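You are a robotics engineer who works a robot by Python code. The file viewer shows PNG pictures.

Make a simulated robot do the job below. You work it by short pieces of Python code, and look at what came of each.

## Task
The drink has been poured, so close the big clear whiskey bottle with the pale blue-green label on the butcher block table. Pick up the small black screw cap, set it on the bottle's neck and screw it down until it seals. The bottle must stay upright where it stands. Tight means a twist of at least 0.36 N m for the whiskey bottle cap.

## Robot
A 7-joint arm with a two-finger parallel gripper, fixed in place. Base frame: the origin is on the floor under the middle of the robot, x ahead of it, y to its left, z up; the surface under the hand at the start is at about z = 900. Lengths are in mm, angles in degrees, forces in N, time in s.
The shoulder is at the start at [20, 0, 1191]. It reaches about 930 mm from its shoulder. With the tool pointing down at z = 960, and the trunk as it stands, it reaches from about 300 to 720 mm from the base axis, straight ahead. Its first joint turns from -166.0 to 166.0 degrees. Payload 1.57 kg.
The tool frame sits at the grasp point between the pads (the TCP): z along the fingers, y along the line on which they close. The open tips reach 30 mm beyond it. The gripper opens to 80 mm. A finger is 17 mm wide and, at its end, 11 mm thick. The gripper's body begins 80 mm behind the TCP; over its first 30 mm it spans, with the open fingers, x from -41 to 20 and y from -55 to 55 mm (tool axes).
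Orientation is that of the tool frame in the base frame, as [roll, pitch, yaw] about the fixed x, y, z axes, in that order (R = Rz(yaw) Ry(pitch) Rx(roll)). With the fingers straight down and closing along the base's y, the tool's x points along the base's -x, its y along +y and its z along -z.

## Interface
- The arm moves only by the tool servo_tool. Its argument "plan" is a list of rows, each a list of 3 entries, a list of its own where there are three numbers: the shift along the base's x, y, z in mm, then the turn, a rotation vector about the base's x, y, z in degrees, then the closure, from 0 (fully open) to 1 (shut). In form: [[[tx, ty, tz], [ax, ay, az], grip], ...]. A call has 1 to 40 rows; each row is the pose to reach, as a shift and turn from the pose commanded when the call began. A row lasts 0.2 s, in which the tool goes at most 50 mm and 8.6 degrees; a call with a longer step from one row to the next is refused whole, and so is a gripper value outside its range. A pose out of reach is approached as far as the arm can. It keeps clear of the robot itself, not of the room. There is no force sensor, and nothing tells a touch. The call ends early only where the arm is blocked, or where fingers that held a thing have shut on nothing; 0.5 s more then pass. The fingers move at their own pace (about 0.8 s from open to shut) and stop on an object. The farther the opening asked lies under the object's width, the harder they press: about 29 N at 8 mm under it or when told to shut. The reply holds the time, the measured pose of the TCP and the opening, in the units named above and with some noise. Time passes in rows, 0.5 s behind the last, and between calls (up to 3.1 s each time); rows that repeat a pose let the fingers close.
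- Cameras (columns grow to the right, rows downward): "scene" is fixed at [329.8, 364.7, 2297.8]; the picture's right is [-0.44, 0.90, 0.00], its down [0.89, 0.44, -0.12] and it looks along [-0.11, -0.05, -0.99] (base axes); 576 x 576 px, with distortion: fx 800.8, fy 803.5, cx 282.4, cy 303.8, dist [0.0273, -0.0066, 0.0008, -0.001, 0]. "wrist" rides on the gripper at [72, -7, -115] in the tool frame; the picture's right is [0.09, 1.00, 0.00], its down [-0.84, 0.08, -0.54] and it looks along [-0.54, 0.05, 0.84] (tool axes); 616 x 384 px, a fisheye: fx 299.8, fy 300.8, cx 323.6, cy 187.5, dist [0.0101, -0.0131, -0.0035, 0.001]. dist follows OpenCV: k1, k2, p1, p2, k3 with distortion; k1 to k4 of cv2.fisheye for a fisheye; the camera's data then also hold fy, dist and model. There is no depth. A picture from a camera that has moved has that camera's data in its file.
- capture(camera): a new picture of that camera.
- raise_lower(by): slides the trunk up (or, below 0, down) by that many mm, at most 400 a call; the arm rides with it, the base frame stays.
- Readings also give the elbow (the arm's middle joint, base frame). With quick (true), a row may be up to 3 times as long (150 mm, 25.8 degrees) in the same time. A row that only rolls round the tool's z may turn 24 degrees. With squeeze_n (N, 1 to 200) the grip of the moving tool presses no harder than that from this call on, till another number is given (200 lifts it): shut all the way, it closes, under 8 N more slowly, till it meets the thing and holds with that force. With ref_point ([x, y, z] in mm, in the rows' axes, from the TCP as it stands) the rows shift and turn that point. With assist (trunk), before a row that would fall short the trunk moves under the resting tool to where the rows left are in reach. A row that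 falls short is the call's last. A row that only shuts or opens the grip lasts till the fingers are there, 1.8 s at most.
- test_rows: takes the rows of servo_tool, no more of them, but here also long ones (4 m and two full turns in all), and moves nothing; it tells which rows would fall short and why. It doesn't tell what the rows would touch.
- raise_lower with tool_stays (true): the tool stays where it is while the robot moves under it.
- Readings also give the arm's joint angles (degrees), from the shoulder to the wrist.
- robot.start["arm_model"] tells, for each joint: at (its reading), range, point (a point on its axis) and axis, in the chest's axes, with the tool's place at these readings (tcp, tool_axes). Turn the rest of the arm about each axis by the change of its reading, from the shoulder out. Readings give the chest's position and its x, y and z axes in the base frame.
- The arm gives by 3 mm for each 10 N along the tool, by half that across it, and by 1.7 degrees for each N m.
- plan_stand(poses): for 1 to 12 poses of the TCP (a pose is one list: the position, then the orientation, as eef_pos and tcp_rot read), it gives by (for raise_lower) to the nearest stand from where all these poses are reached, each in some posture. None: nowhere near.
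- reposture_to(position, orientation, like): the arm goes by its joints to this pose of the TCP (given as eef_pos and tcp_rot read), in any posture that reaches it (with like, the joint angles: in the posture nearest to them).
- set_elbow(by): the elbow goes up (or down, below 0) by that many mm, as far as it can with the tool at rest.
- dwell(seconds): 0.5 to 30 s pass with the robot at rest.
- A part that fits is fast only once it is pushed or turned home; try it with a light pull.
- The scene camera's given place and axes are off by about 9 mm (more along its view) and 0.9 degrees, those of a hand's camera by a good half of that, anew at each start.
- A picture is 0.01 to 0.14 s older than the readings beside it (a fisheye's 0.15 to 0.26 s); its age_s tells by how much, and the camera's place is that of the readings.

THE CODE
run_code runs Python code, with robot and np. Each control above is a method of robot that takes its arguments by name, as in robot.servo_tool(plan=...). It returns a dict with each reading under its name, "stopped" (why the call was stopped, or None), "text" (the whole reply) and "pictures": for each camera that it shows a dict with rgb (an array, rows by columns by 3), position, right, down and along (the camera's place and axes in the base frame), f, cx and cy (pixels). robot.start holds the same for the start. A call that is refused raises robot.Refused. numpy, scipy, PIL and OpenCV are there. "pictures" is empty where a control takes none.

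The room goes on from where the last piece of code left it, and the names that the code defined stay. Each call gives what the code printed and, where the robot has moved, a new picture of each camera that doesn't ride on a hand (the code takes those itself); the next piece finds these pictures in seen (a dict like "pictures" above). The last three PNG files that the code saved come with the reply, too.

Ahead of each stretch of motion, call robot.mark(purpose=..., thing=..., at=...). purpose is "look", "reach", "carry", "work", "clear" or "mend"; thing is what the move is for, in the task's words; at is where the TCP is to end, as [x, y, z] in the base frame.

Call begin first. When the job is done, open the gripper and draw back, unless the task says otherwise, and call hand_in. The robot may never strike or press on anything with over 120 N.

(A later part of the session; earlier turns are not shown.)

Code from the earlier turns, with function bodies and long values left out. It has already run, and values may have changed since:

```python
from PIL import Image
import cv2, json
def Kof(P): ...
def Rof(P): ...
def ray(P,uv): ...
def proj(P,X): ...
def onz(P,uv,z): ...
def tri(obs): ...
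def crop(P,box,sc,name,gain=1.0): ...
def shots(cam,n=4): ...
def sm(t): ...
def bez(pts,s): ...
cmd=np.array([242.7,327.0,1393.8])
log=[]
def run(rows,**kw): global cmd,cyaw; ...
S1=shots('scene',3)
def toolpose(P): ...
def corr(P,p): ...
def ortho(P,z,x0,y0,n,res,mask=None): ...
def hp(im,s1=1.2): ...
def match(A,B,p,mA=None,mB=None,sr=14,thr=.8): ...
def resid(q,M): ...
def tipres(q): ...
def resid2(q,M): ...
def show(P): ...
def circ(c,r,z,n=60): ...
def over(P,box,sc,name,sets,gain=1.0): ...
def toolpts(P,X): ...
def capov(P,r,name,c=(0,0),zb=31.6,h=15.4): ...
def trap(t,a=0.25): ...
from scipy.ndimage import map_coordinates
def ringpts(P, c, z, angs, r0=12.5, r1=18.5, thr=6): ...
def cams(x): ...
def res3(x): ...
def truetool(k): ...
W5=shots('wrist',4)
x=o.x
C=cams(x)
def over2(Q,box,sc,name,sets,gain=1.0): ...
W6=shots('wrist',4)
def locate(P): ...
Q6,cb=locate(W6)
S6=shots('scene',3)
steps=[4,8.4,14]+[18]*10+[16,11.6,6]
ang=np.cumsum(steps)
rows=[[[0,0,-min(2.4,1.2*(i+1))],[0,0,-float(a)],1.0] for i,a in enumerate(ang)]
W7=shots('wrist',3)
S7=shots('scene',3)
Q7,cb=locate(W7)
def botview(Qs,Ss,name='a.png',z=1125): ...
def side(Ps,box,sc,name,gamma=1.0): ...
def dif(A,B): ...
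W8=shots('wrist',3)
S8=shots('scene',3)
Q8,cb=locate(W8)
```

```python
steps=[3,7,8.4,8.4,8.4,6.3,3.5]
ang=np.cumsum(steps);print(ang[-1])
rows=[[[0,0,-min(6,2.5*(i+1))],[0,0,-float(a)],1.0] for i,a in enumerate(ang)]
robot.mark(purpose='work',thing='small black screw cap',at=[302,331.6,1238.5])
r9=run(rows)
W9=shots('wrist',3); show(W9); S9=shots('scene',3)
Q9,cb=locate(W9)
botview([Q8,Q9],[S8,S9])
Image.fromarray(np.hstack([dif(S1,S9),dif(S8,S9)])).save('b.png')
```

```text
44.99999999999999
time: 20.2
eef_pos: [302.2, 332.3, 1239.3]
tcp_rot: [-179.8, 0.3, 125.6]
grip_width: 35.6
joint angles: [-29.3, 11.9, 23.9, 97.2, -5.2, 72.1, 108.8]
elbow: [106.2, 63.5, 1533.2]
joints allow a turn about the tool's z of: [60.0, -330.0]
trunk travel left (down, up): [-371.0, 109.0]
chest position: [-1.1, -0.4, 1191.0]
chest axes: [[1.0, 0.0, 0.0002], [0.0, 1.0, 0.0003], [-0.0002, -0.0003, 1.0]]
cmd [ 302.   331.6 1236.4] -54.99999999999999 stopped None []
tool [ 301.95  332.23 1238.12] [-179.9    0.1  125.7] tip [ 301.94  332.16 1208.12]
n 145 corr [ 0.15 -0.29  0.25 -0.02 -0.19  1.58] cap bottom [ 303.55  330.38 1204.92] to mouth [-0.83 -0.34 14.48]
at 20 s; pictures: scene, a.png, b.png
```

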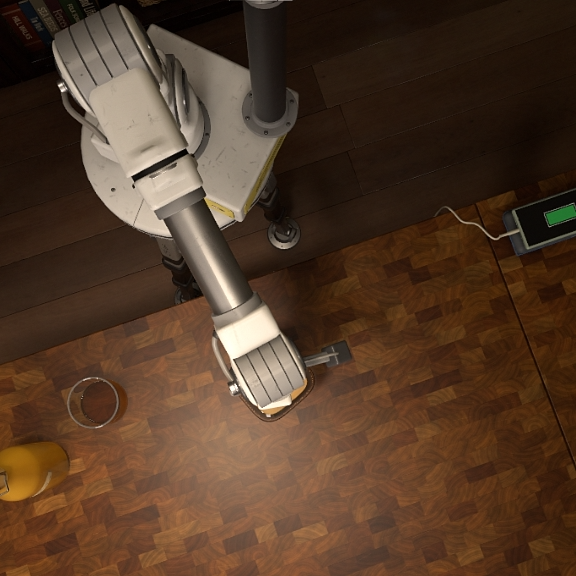

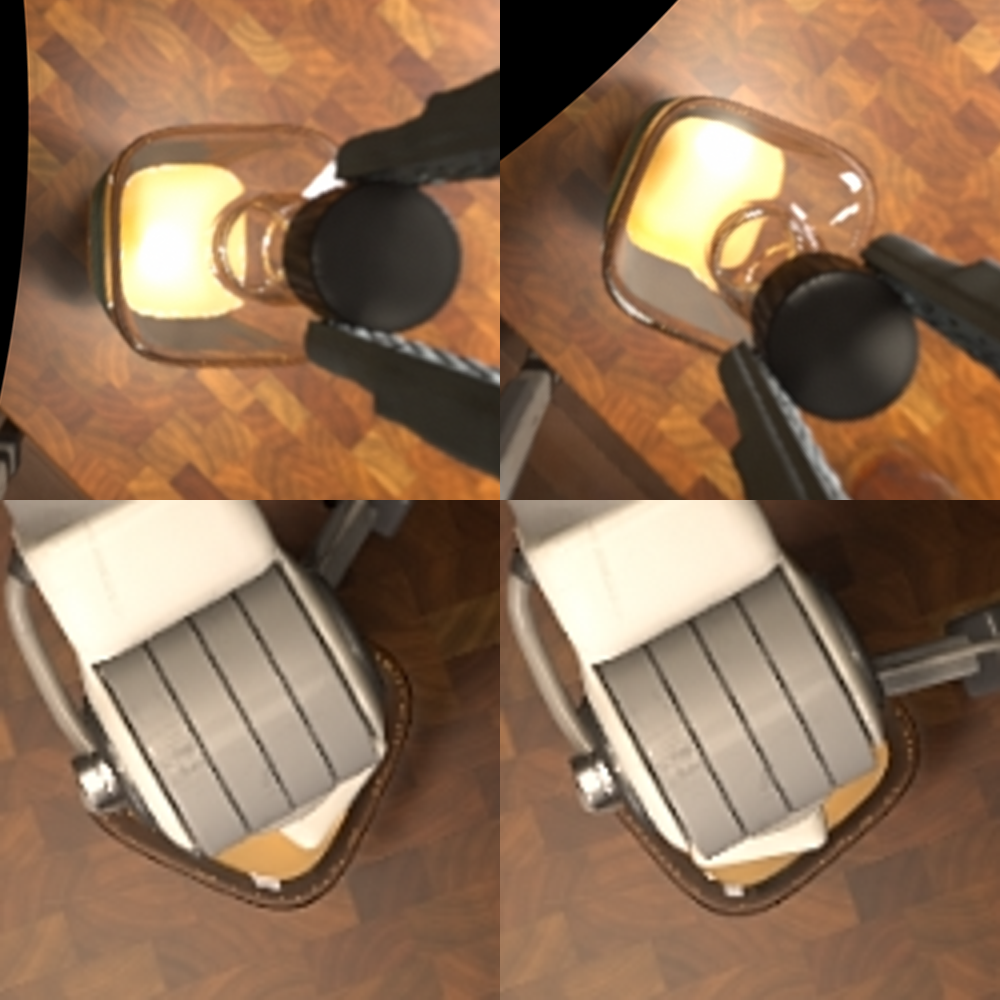

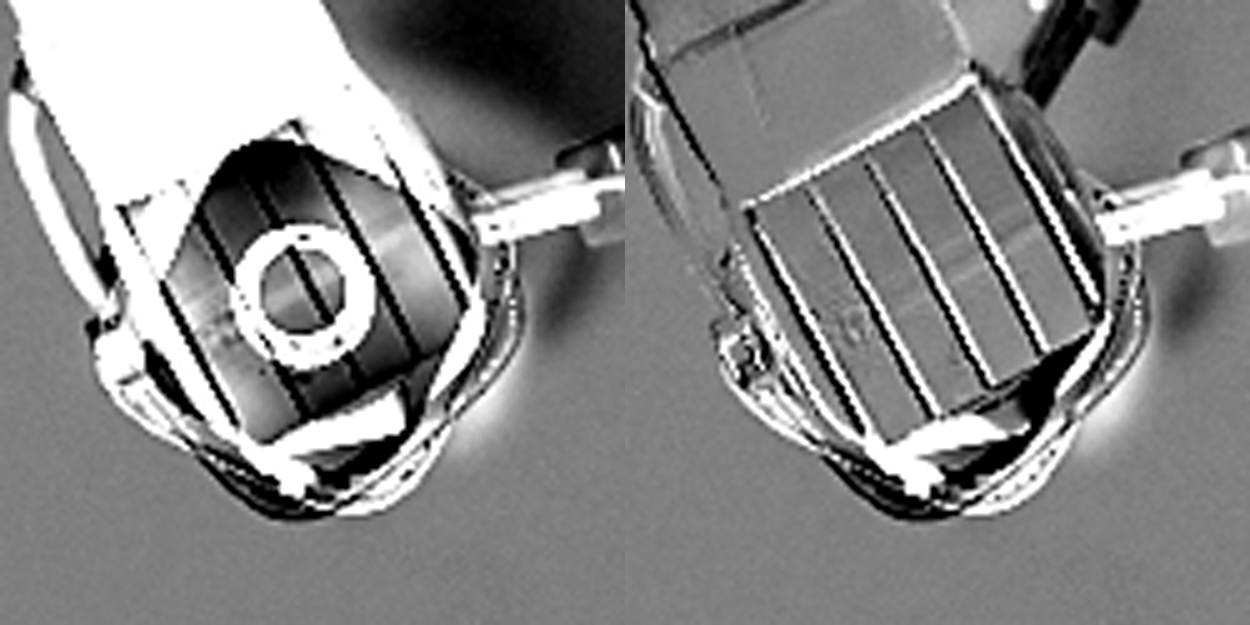

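```python
def polar(Sx,c,z=1125,rs=np.arange(44,70,.5),angs=np.arange(0,360,.5)):
    Q=corr(Sx,x[:14]); R,A=np.meshgrid(rs,np.radians(angs))
    uv=proj(Q,np.c_[(c[0]+R*np.cos(A)).ravel(),(c[1]+R*np.sin(A)).ravel(),np.full(R.size,z)])
    return map_coordinates(Sx['rgb'].mean(2),[uv[:,1],uv[:,0]],order=3).reshape(R.shape)
def gradimg(Sx):
    g=np.log(Sx['rgb'].mean(2)+5).astype(np.float32); return np.clip(cv2.GaussianBlur(g,(0,0),.7)-cv2.GaussianBlur(g,(0,0),1.6),-.15,.15)
def botrot(A,B,a0=-55,a1=85,r0=46,r1=66):
    Q=corr(A,x[:14]); ga,gb=gradimg(A),gradimg(B)
    R,An=np.meshgrid(np.arange(r0,r1,.6),np.radians(np.arange(a0,a1,1.)));R=R.ravel();An=An.ravel()
    def samp(g,th,dx=0,dy=0):
        uv=proj(Q,np.c_[x[14]+dx+R*np.cos(An+th),x[15]+dy+R*np.sin(An+th),np.full(R.size,1125.)]); v=map_coordinates(g,[uv[:,1],uv[:,0]],order=1); v=v-v.mean(); return v/np.linalg.norm(v)
    vb=samp(gb,0); ths=np.arange(-10,45,1.); t0=ths[np.argmax([samp(ga,np.radians(t))@vb for t in ths])]
    from scipy.optimize import minimize
    o=minimize(lambda y:-samp(ga,np.radians(y[0]),y[1],y[2])@vb,[t0,0,0],method='Nelder-Mead',options=dict(initial_simplex=np.array([t0,0,0])+np.vstack([np.zeros(3),np.eye(3)*.7]),xatol=.02))
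    return o.x,-o.fun
print(botrot(S1,S8),botrot(S1,S9))
for l in log: print(l['r']['eef_pos']-l['cmd'],(l['r']['tcp_rot'][2]-180-l['cyaw']+180)%360-180)
print(W9['age_s'],S9['age_s'])
```

```text
(array([ 0.63,  0.4 , -0.48]), np.float64(0.6952207088470459)) (array([24.83,  1.24, -0.62]), np.float64(0.608612596988678))
[-0.1 -0.8  1. ] 0.10000000000002274
[-0.1 -1.1  0.1] 0.10000000000002274
[ 0.  -1.1 -0.1] 0.10000000000002274
[-0.8 -0.3  0. ] -0.19999999999998863
[ 0.7 -0.7 -0.5] -0.10000000000002274
[-1.1 -0.5  0.1] 0.10000000000002274
[-0.2  0.8  0. ] 0.0
[-0.1  0.6 -2.8] 0.09999999999999432
[0.2 0.7 2.9] 0.5999999999999943
0.202 0.045
at 20 s; pictures: none, as the robot has not moved
```

```python
rows=[[[0,0,-2.5],[0,0,0],1.0],[[0,0,-5],[0,0,0],1.0],[[0,0,-5.6],[0,0,-1],1.0],[[0,0,-5.6],[0,0,-2.5],1.0],[[0,0,-5.6],[0,0,-3.7],1.0],[[0,0,-5.6],[0,0,-4.3],1.0],[[0,0,-5.6],[0,0,-4.5],1.0]]
robot.mark(purpose='work',thing='small black screw cap',at=[302,332,1239])
r10=run(rows)
W10=shots('wrist',3); show(W10); S10=shots('scene',3)
Q10,cb=locate(W10)
print(botrot(S1,S10),botrot(S9,S10))
botview([Q8,Q9,Q10],[S8,S9,S10])
side([W8,W9,W10],(284,85,368,205),6,'b.png',.55)
```

```text
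time: 21.7
eef_pos: [302.0, 332.1, 1239.3]
tcp_rot: [179.6, 0.1, 121.6]
grip_width: 35.6
joint angles: [-29.7, 11.7, 23.4, 97.5, -5.1, 71.6, 112.7]
elbow: [100.9, 62.6, 1536.3]
joints allow a turn about the tool's z of: [60.0, -340.0]
trunk travel left (down, up): [-371.0, 109.0]
chest position: [-0.1, -1.3, 1191.6]
chest axes: [[1.0, 0.0, 0.0005], [0.0, 1.0, 0.0007], [-0.0005, -0.0007, 1.0]]
cmd [ 302.   331.6 1230.8] -59.49999999999999 stopped None []
tool [ 302.23  330.92 1238.34] [179.64   0.08 121.64] tip [ 302.41  330.99 1208.35]
n 148 corr [-0.4   0.63 -0.21 -0.07  0.02  0.28] cap bottom [ 303.22  329.99 1204.68] to mouth [-0.5   0.04 14.71]
(array([26.31,  1.34, -0.39]), np.float64(0.6604585647583008)) (array([1.93, 0.46, 0.04]), np.float64(0.896319568157196))
at 22 s; pictures: scene, a.png, b.png
```

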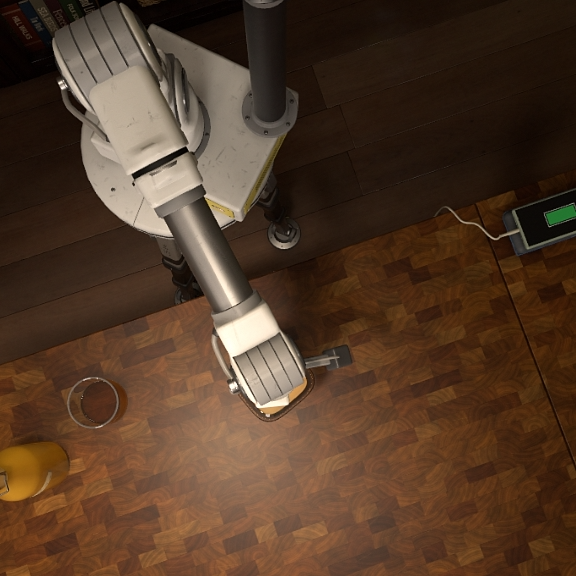

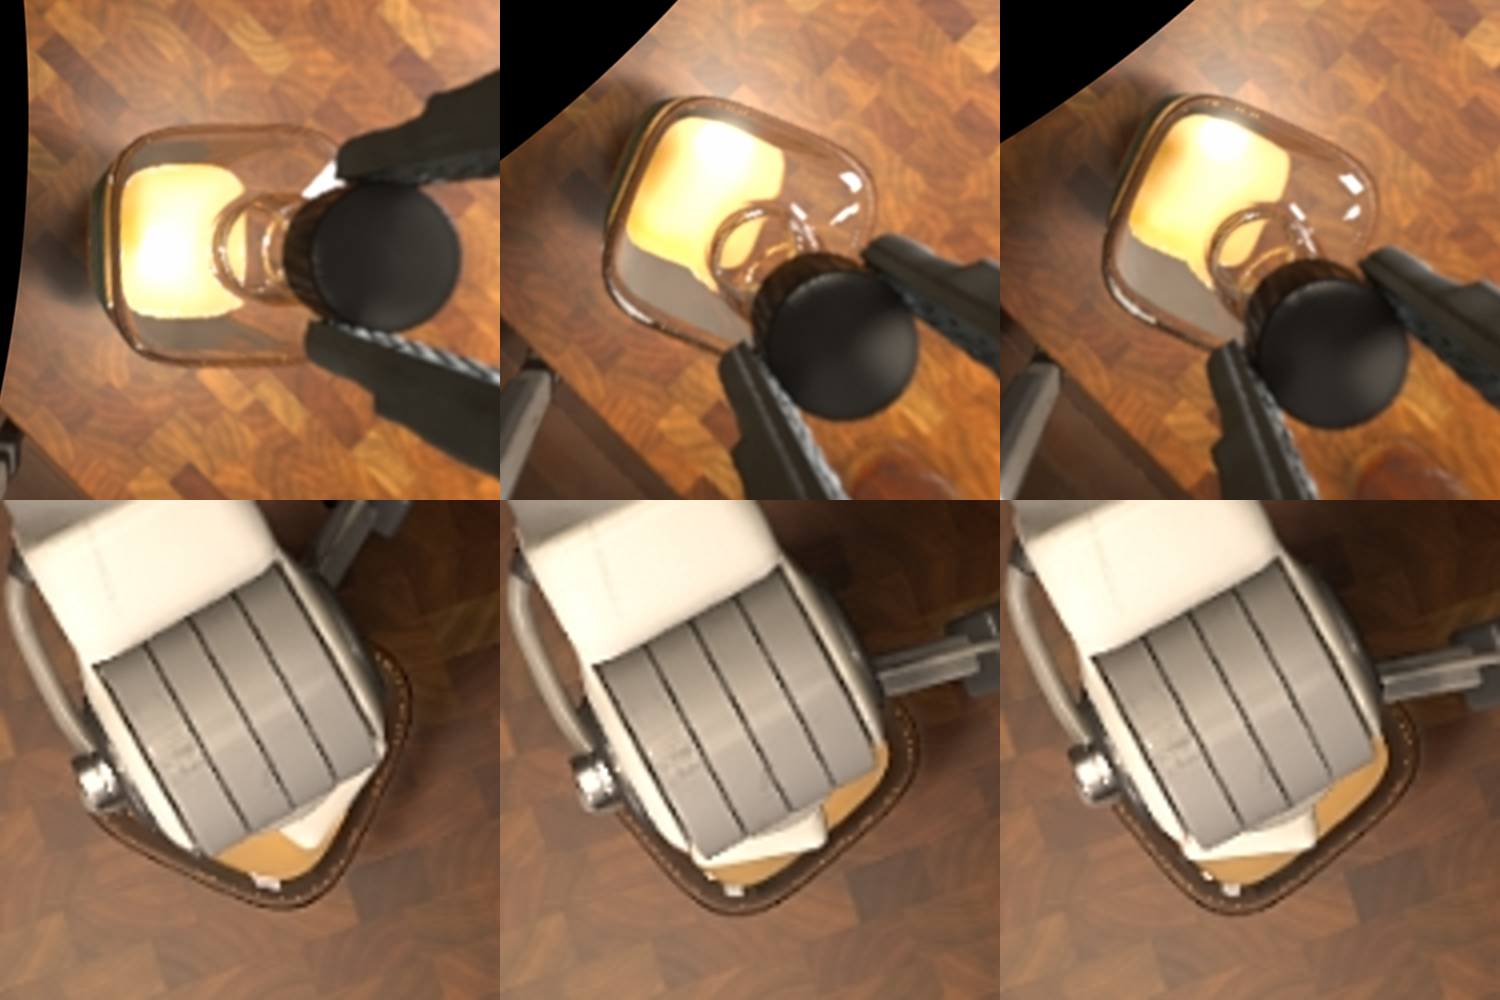

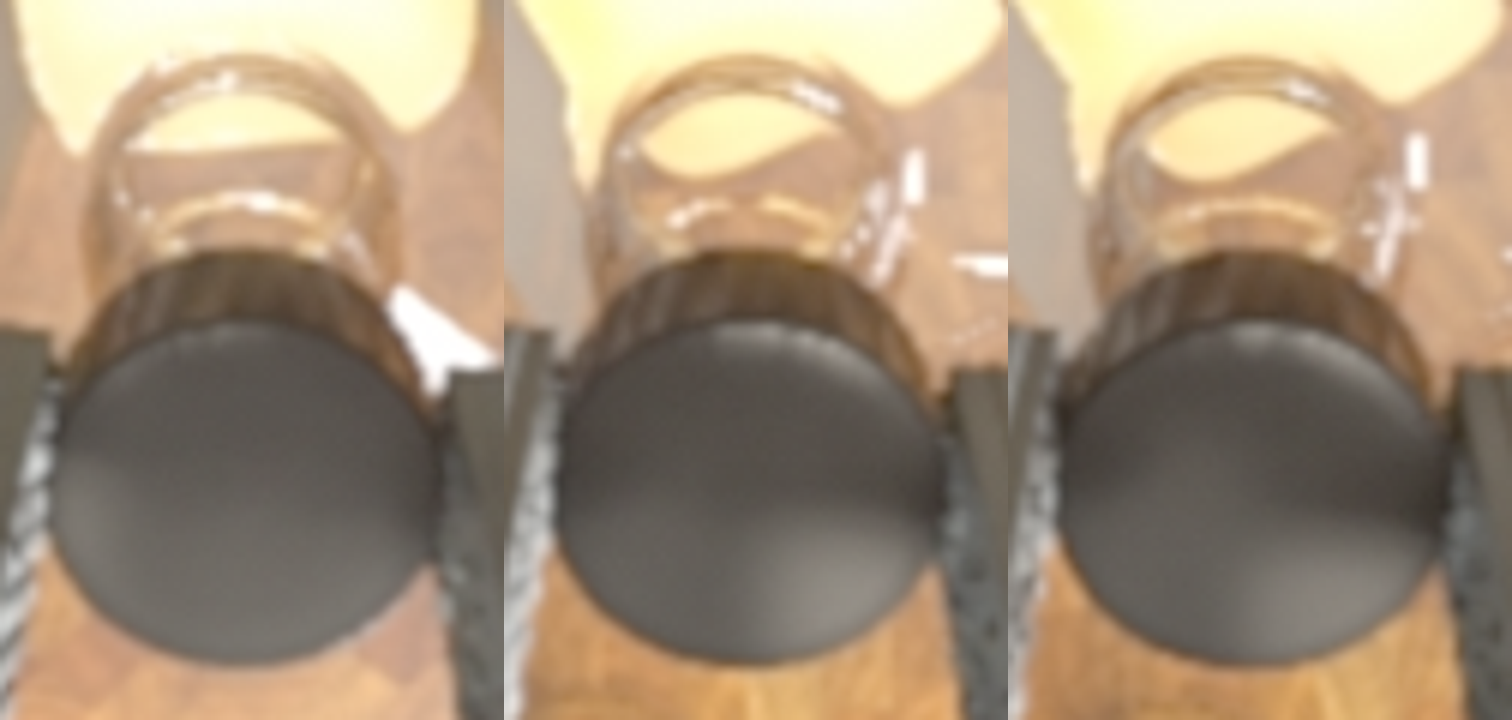

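```python
def rotortho(Q,z,deg,c):
    n=600;res=.3; gx,gy=np.meshgrid((np.arange(n)-n/2)*res,-(np.arange(n)-n/2)*res); a=np.radians(deg)
    X=np.c_[(c[0]+gx*np.cos(a)-gy*np.sin(a)).ravel(),(c[1]+gx*np.sin(a)+gy*np.cos(a)).ravel(),np.full(n*n,z)]
    uv=proj(Q,X).reshape(n,n,2).astype(np.float32)
    im=np.clip(cv2.remap(Q['rgb'].astype(np.float32),uv[...,0],uv[...,1],cv2.INTER_CUBIC),0,255).astype(np.uint8)
    im[::40,::3]=[0,255,255]; im[::3,::40]=[0,255,255]
    return im
Image.fromarray(np.vstack([np.hstack([rotortho(Q8,1110,0,x[14:16]),rotortho(Q10,1110,-26,x[14:16])]),np.hstack([rotortho(corr(S1,x[:14]),1110,0,x[14:16]),rotortho(corr(S10,x[:14]),1110,-26.3,x[14:16])])])).save('a.png')
```

```text
at 22 s; pictures: a.png
```

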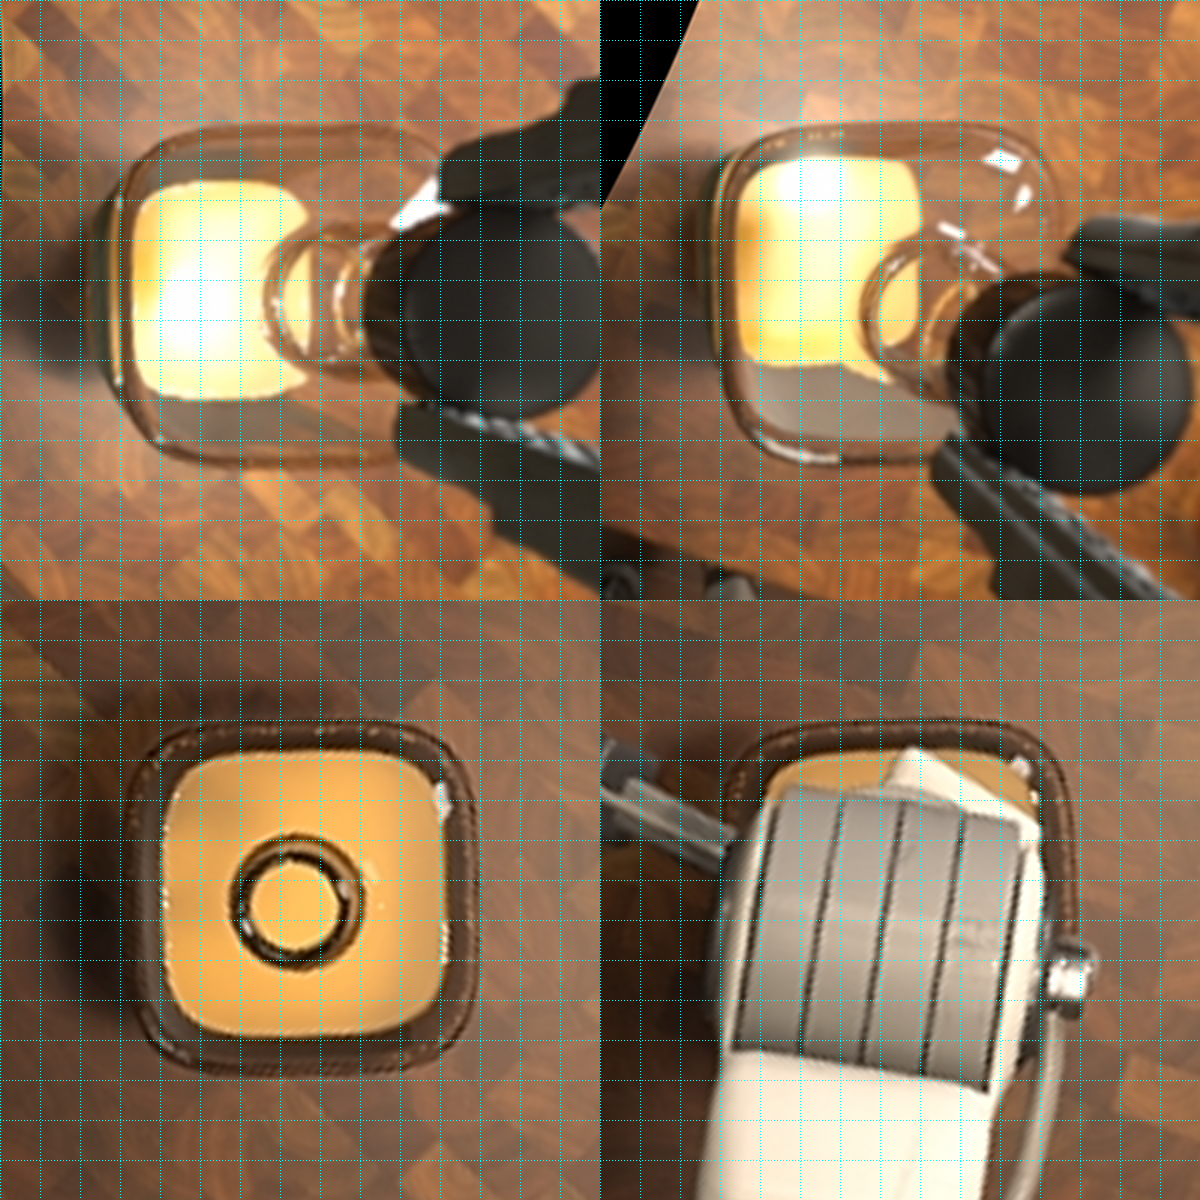

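```python
rows=[[[0,0,4.5],[0,0,0.6],1.0],[[0,0,8.5],[0,0,1.0],1.0],[[0,0,8.5],[0,0,1.0],0.2]]
N=8
for i in range(N):
    s=sm((i+1)/N)
    rows.append([bez([[0,0,8.5],[0,0,90],[-10,-3,125],[-65,-20,140]],s).tolist(),[0,0,1.0],0.0])
print(np.round(np.linalg.norm(np.diff([[0,0,0]]+[r[0] for r in rows],axis=0),axis=1)))
robot.mark(purpose='clear',thing='small black screw cap',at=(cmd+np.array(rows[-1][0])).tolist())
r11=run(rows)
W11=shots('wrist',3); show(W11); S11=shots('scene',3)
print(botrot(S1,S11,-130,130))
Q11,_=locate(W11)
side([S1,S11],(210,318,335,443),5,'a.png')
crop(W11,(0,0,616,384),2,'b.png')
u,v=proj(Q11,x[14:17]).astype(int)
over2(Q11,(u-60,v-80,u+60,v+40),8,'c.png',[(circ(x[14:16],18.4,1205),'red'),(circ(x[14:16],18,1221),'lime')])
```

```text
[ 4.  4.  0. 10. 25. 30. 28. 24. 22. 18.  7.]
time: 24.5
eef_pos: [236.6, 311.5, 1371.3]
tcp_rot: [-180.0, 0.2, 121.7]
grip_width: 79.5
joint angles: [-31.2, 1.1, 24.7, 87.1, -0.6, 91.9, 114.2]
elbow: [44.3, 31.6, 1549.7]
joints allow a turn about the tool's z of: [50.0, -280.0]
trunk travel left (down, up): [-371.0, 109.0]
chest position: [0.6, -0.5, 1192.8]
chest axes: [[1.0, 0.0, 0.0], [0.0, 1.0, 0.0], [0.0, 0.0, 1.0]]
cmd [ 237.   311.6 1370.8] -58.49999999999999 stopped None []
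tool [ 235.91  311.65 1370.  ] [-179.95    0.09  121.62] tip [ 235.92  311.6  1340.  ]
(array([25.44,  1.44, -0.28]), np.float64(0.7770111560821533))
n 188 corr [ 1.37  1.17  0.67 -0.05 -0.17  0.04] cap bottom [ 238.58  311.15 1337.23] to mouth [  64.14   18.89 -117.83]
at 25 s; pictures: scene, a.png, b.png, c.png
```

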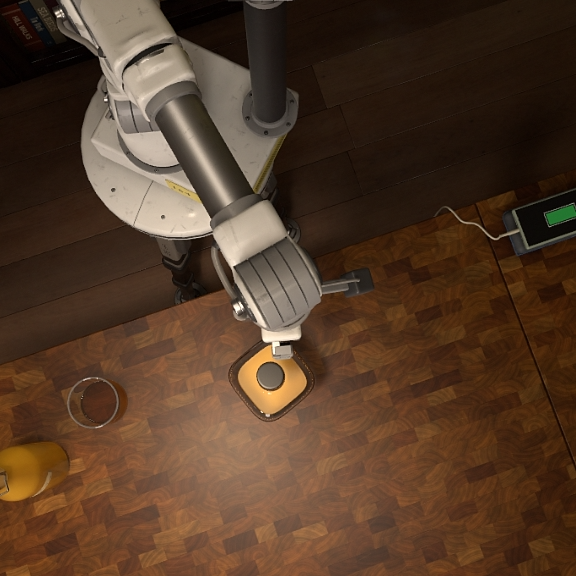

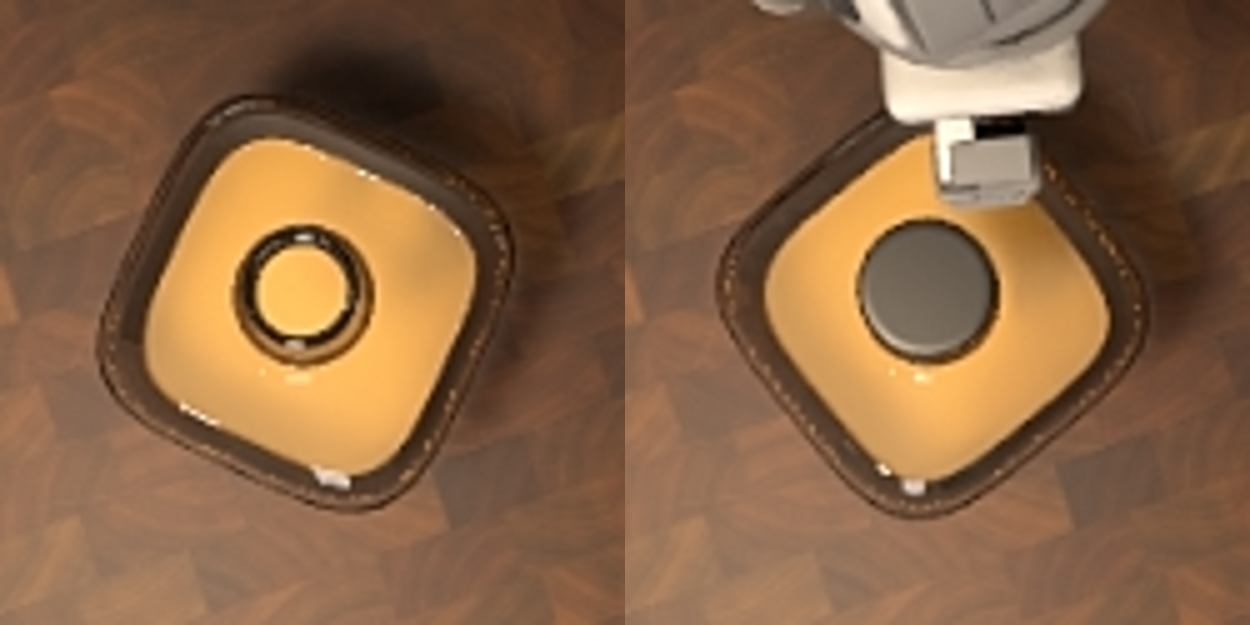

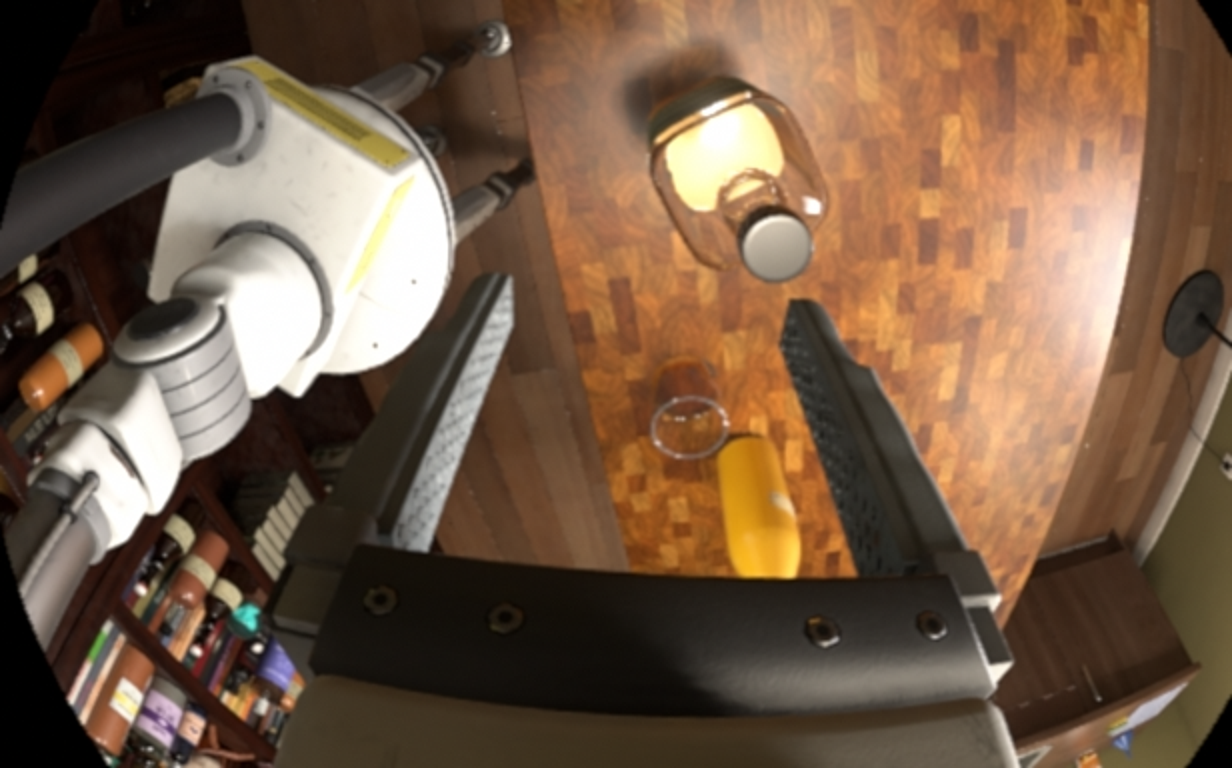

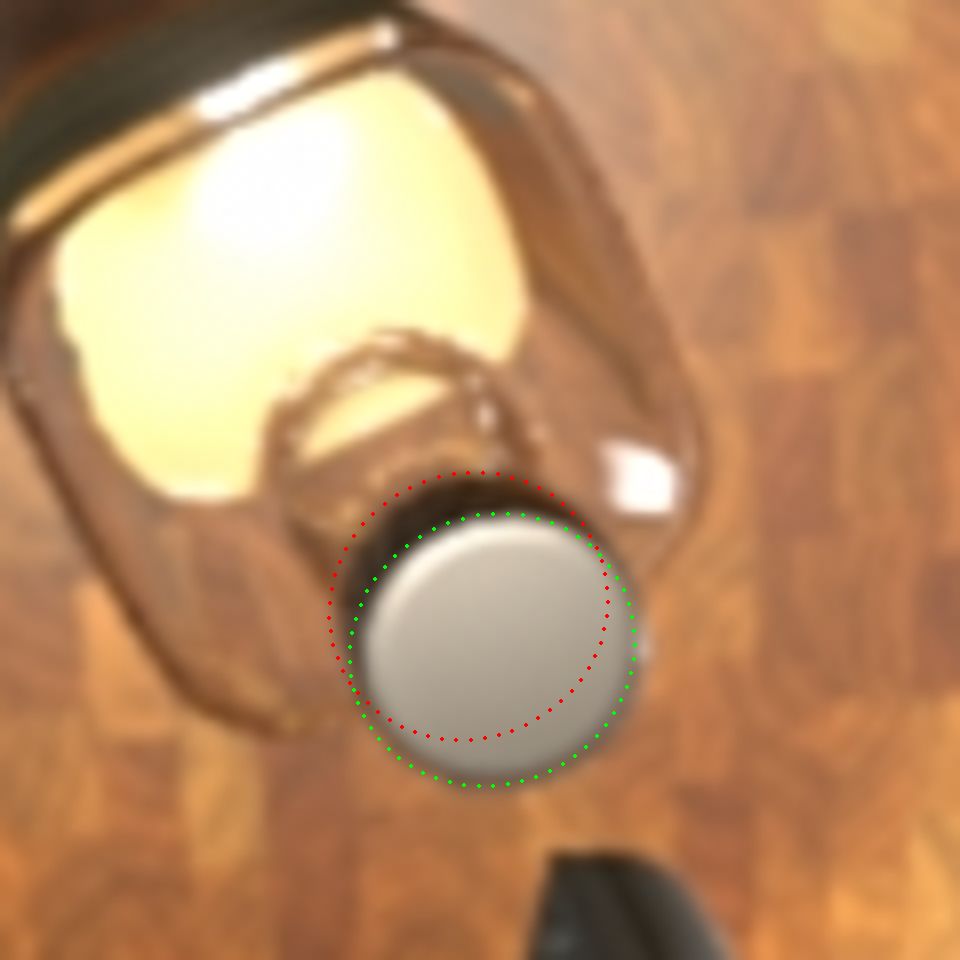

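Request:
hand_in()

```text
Handed in.
```

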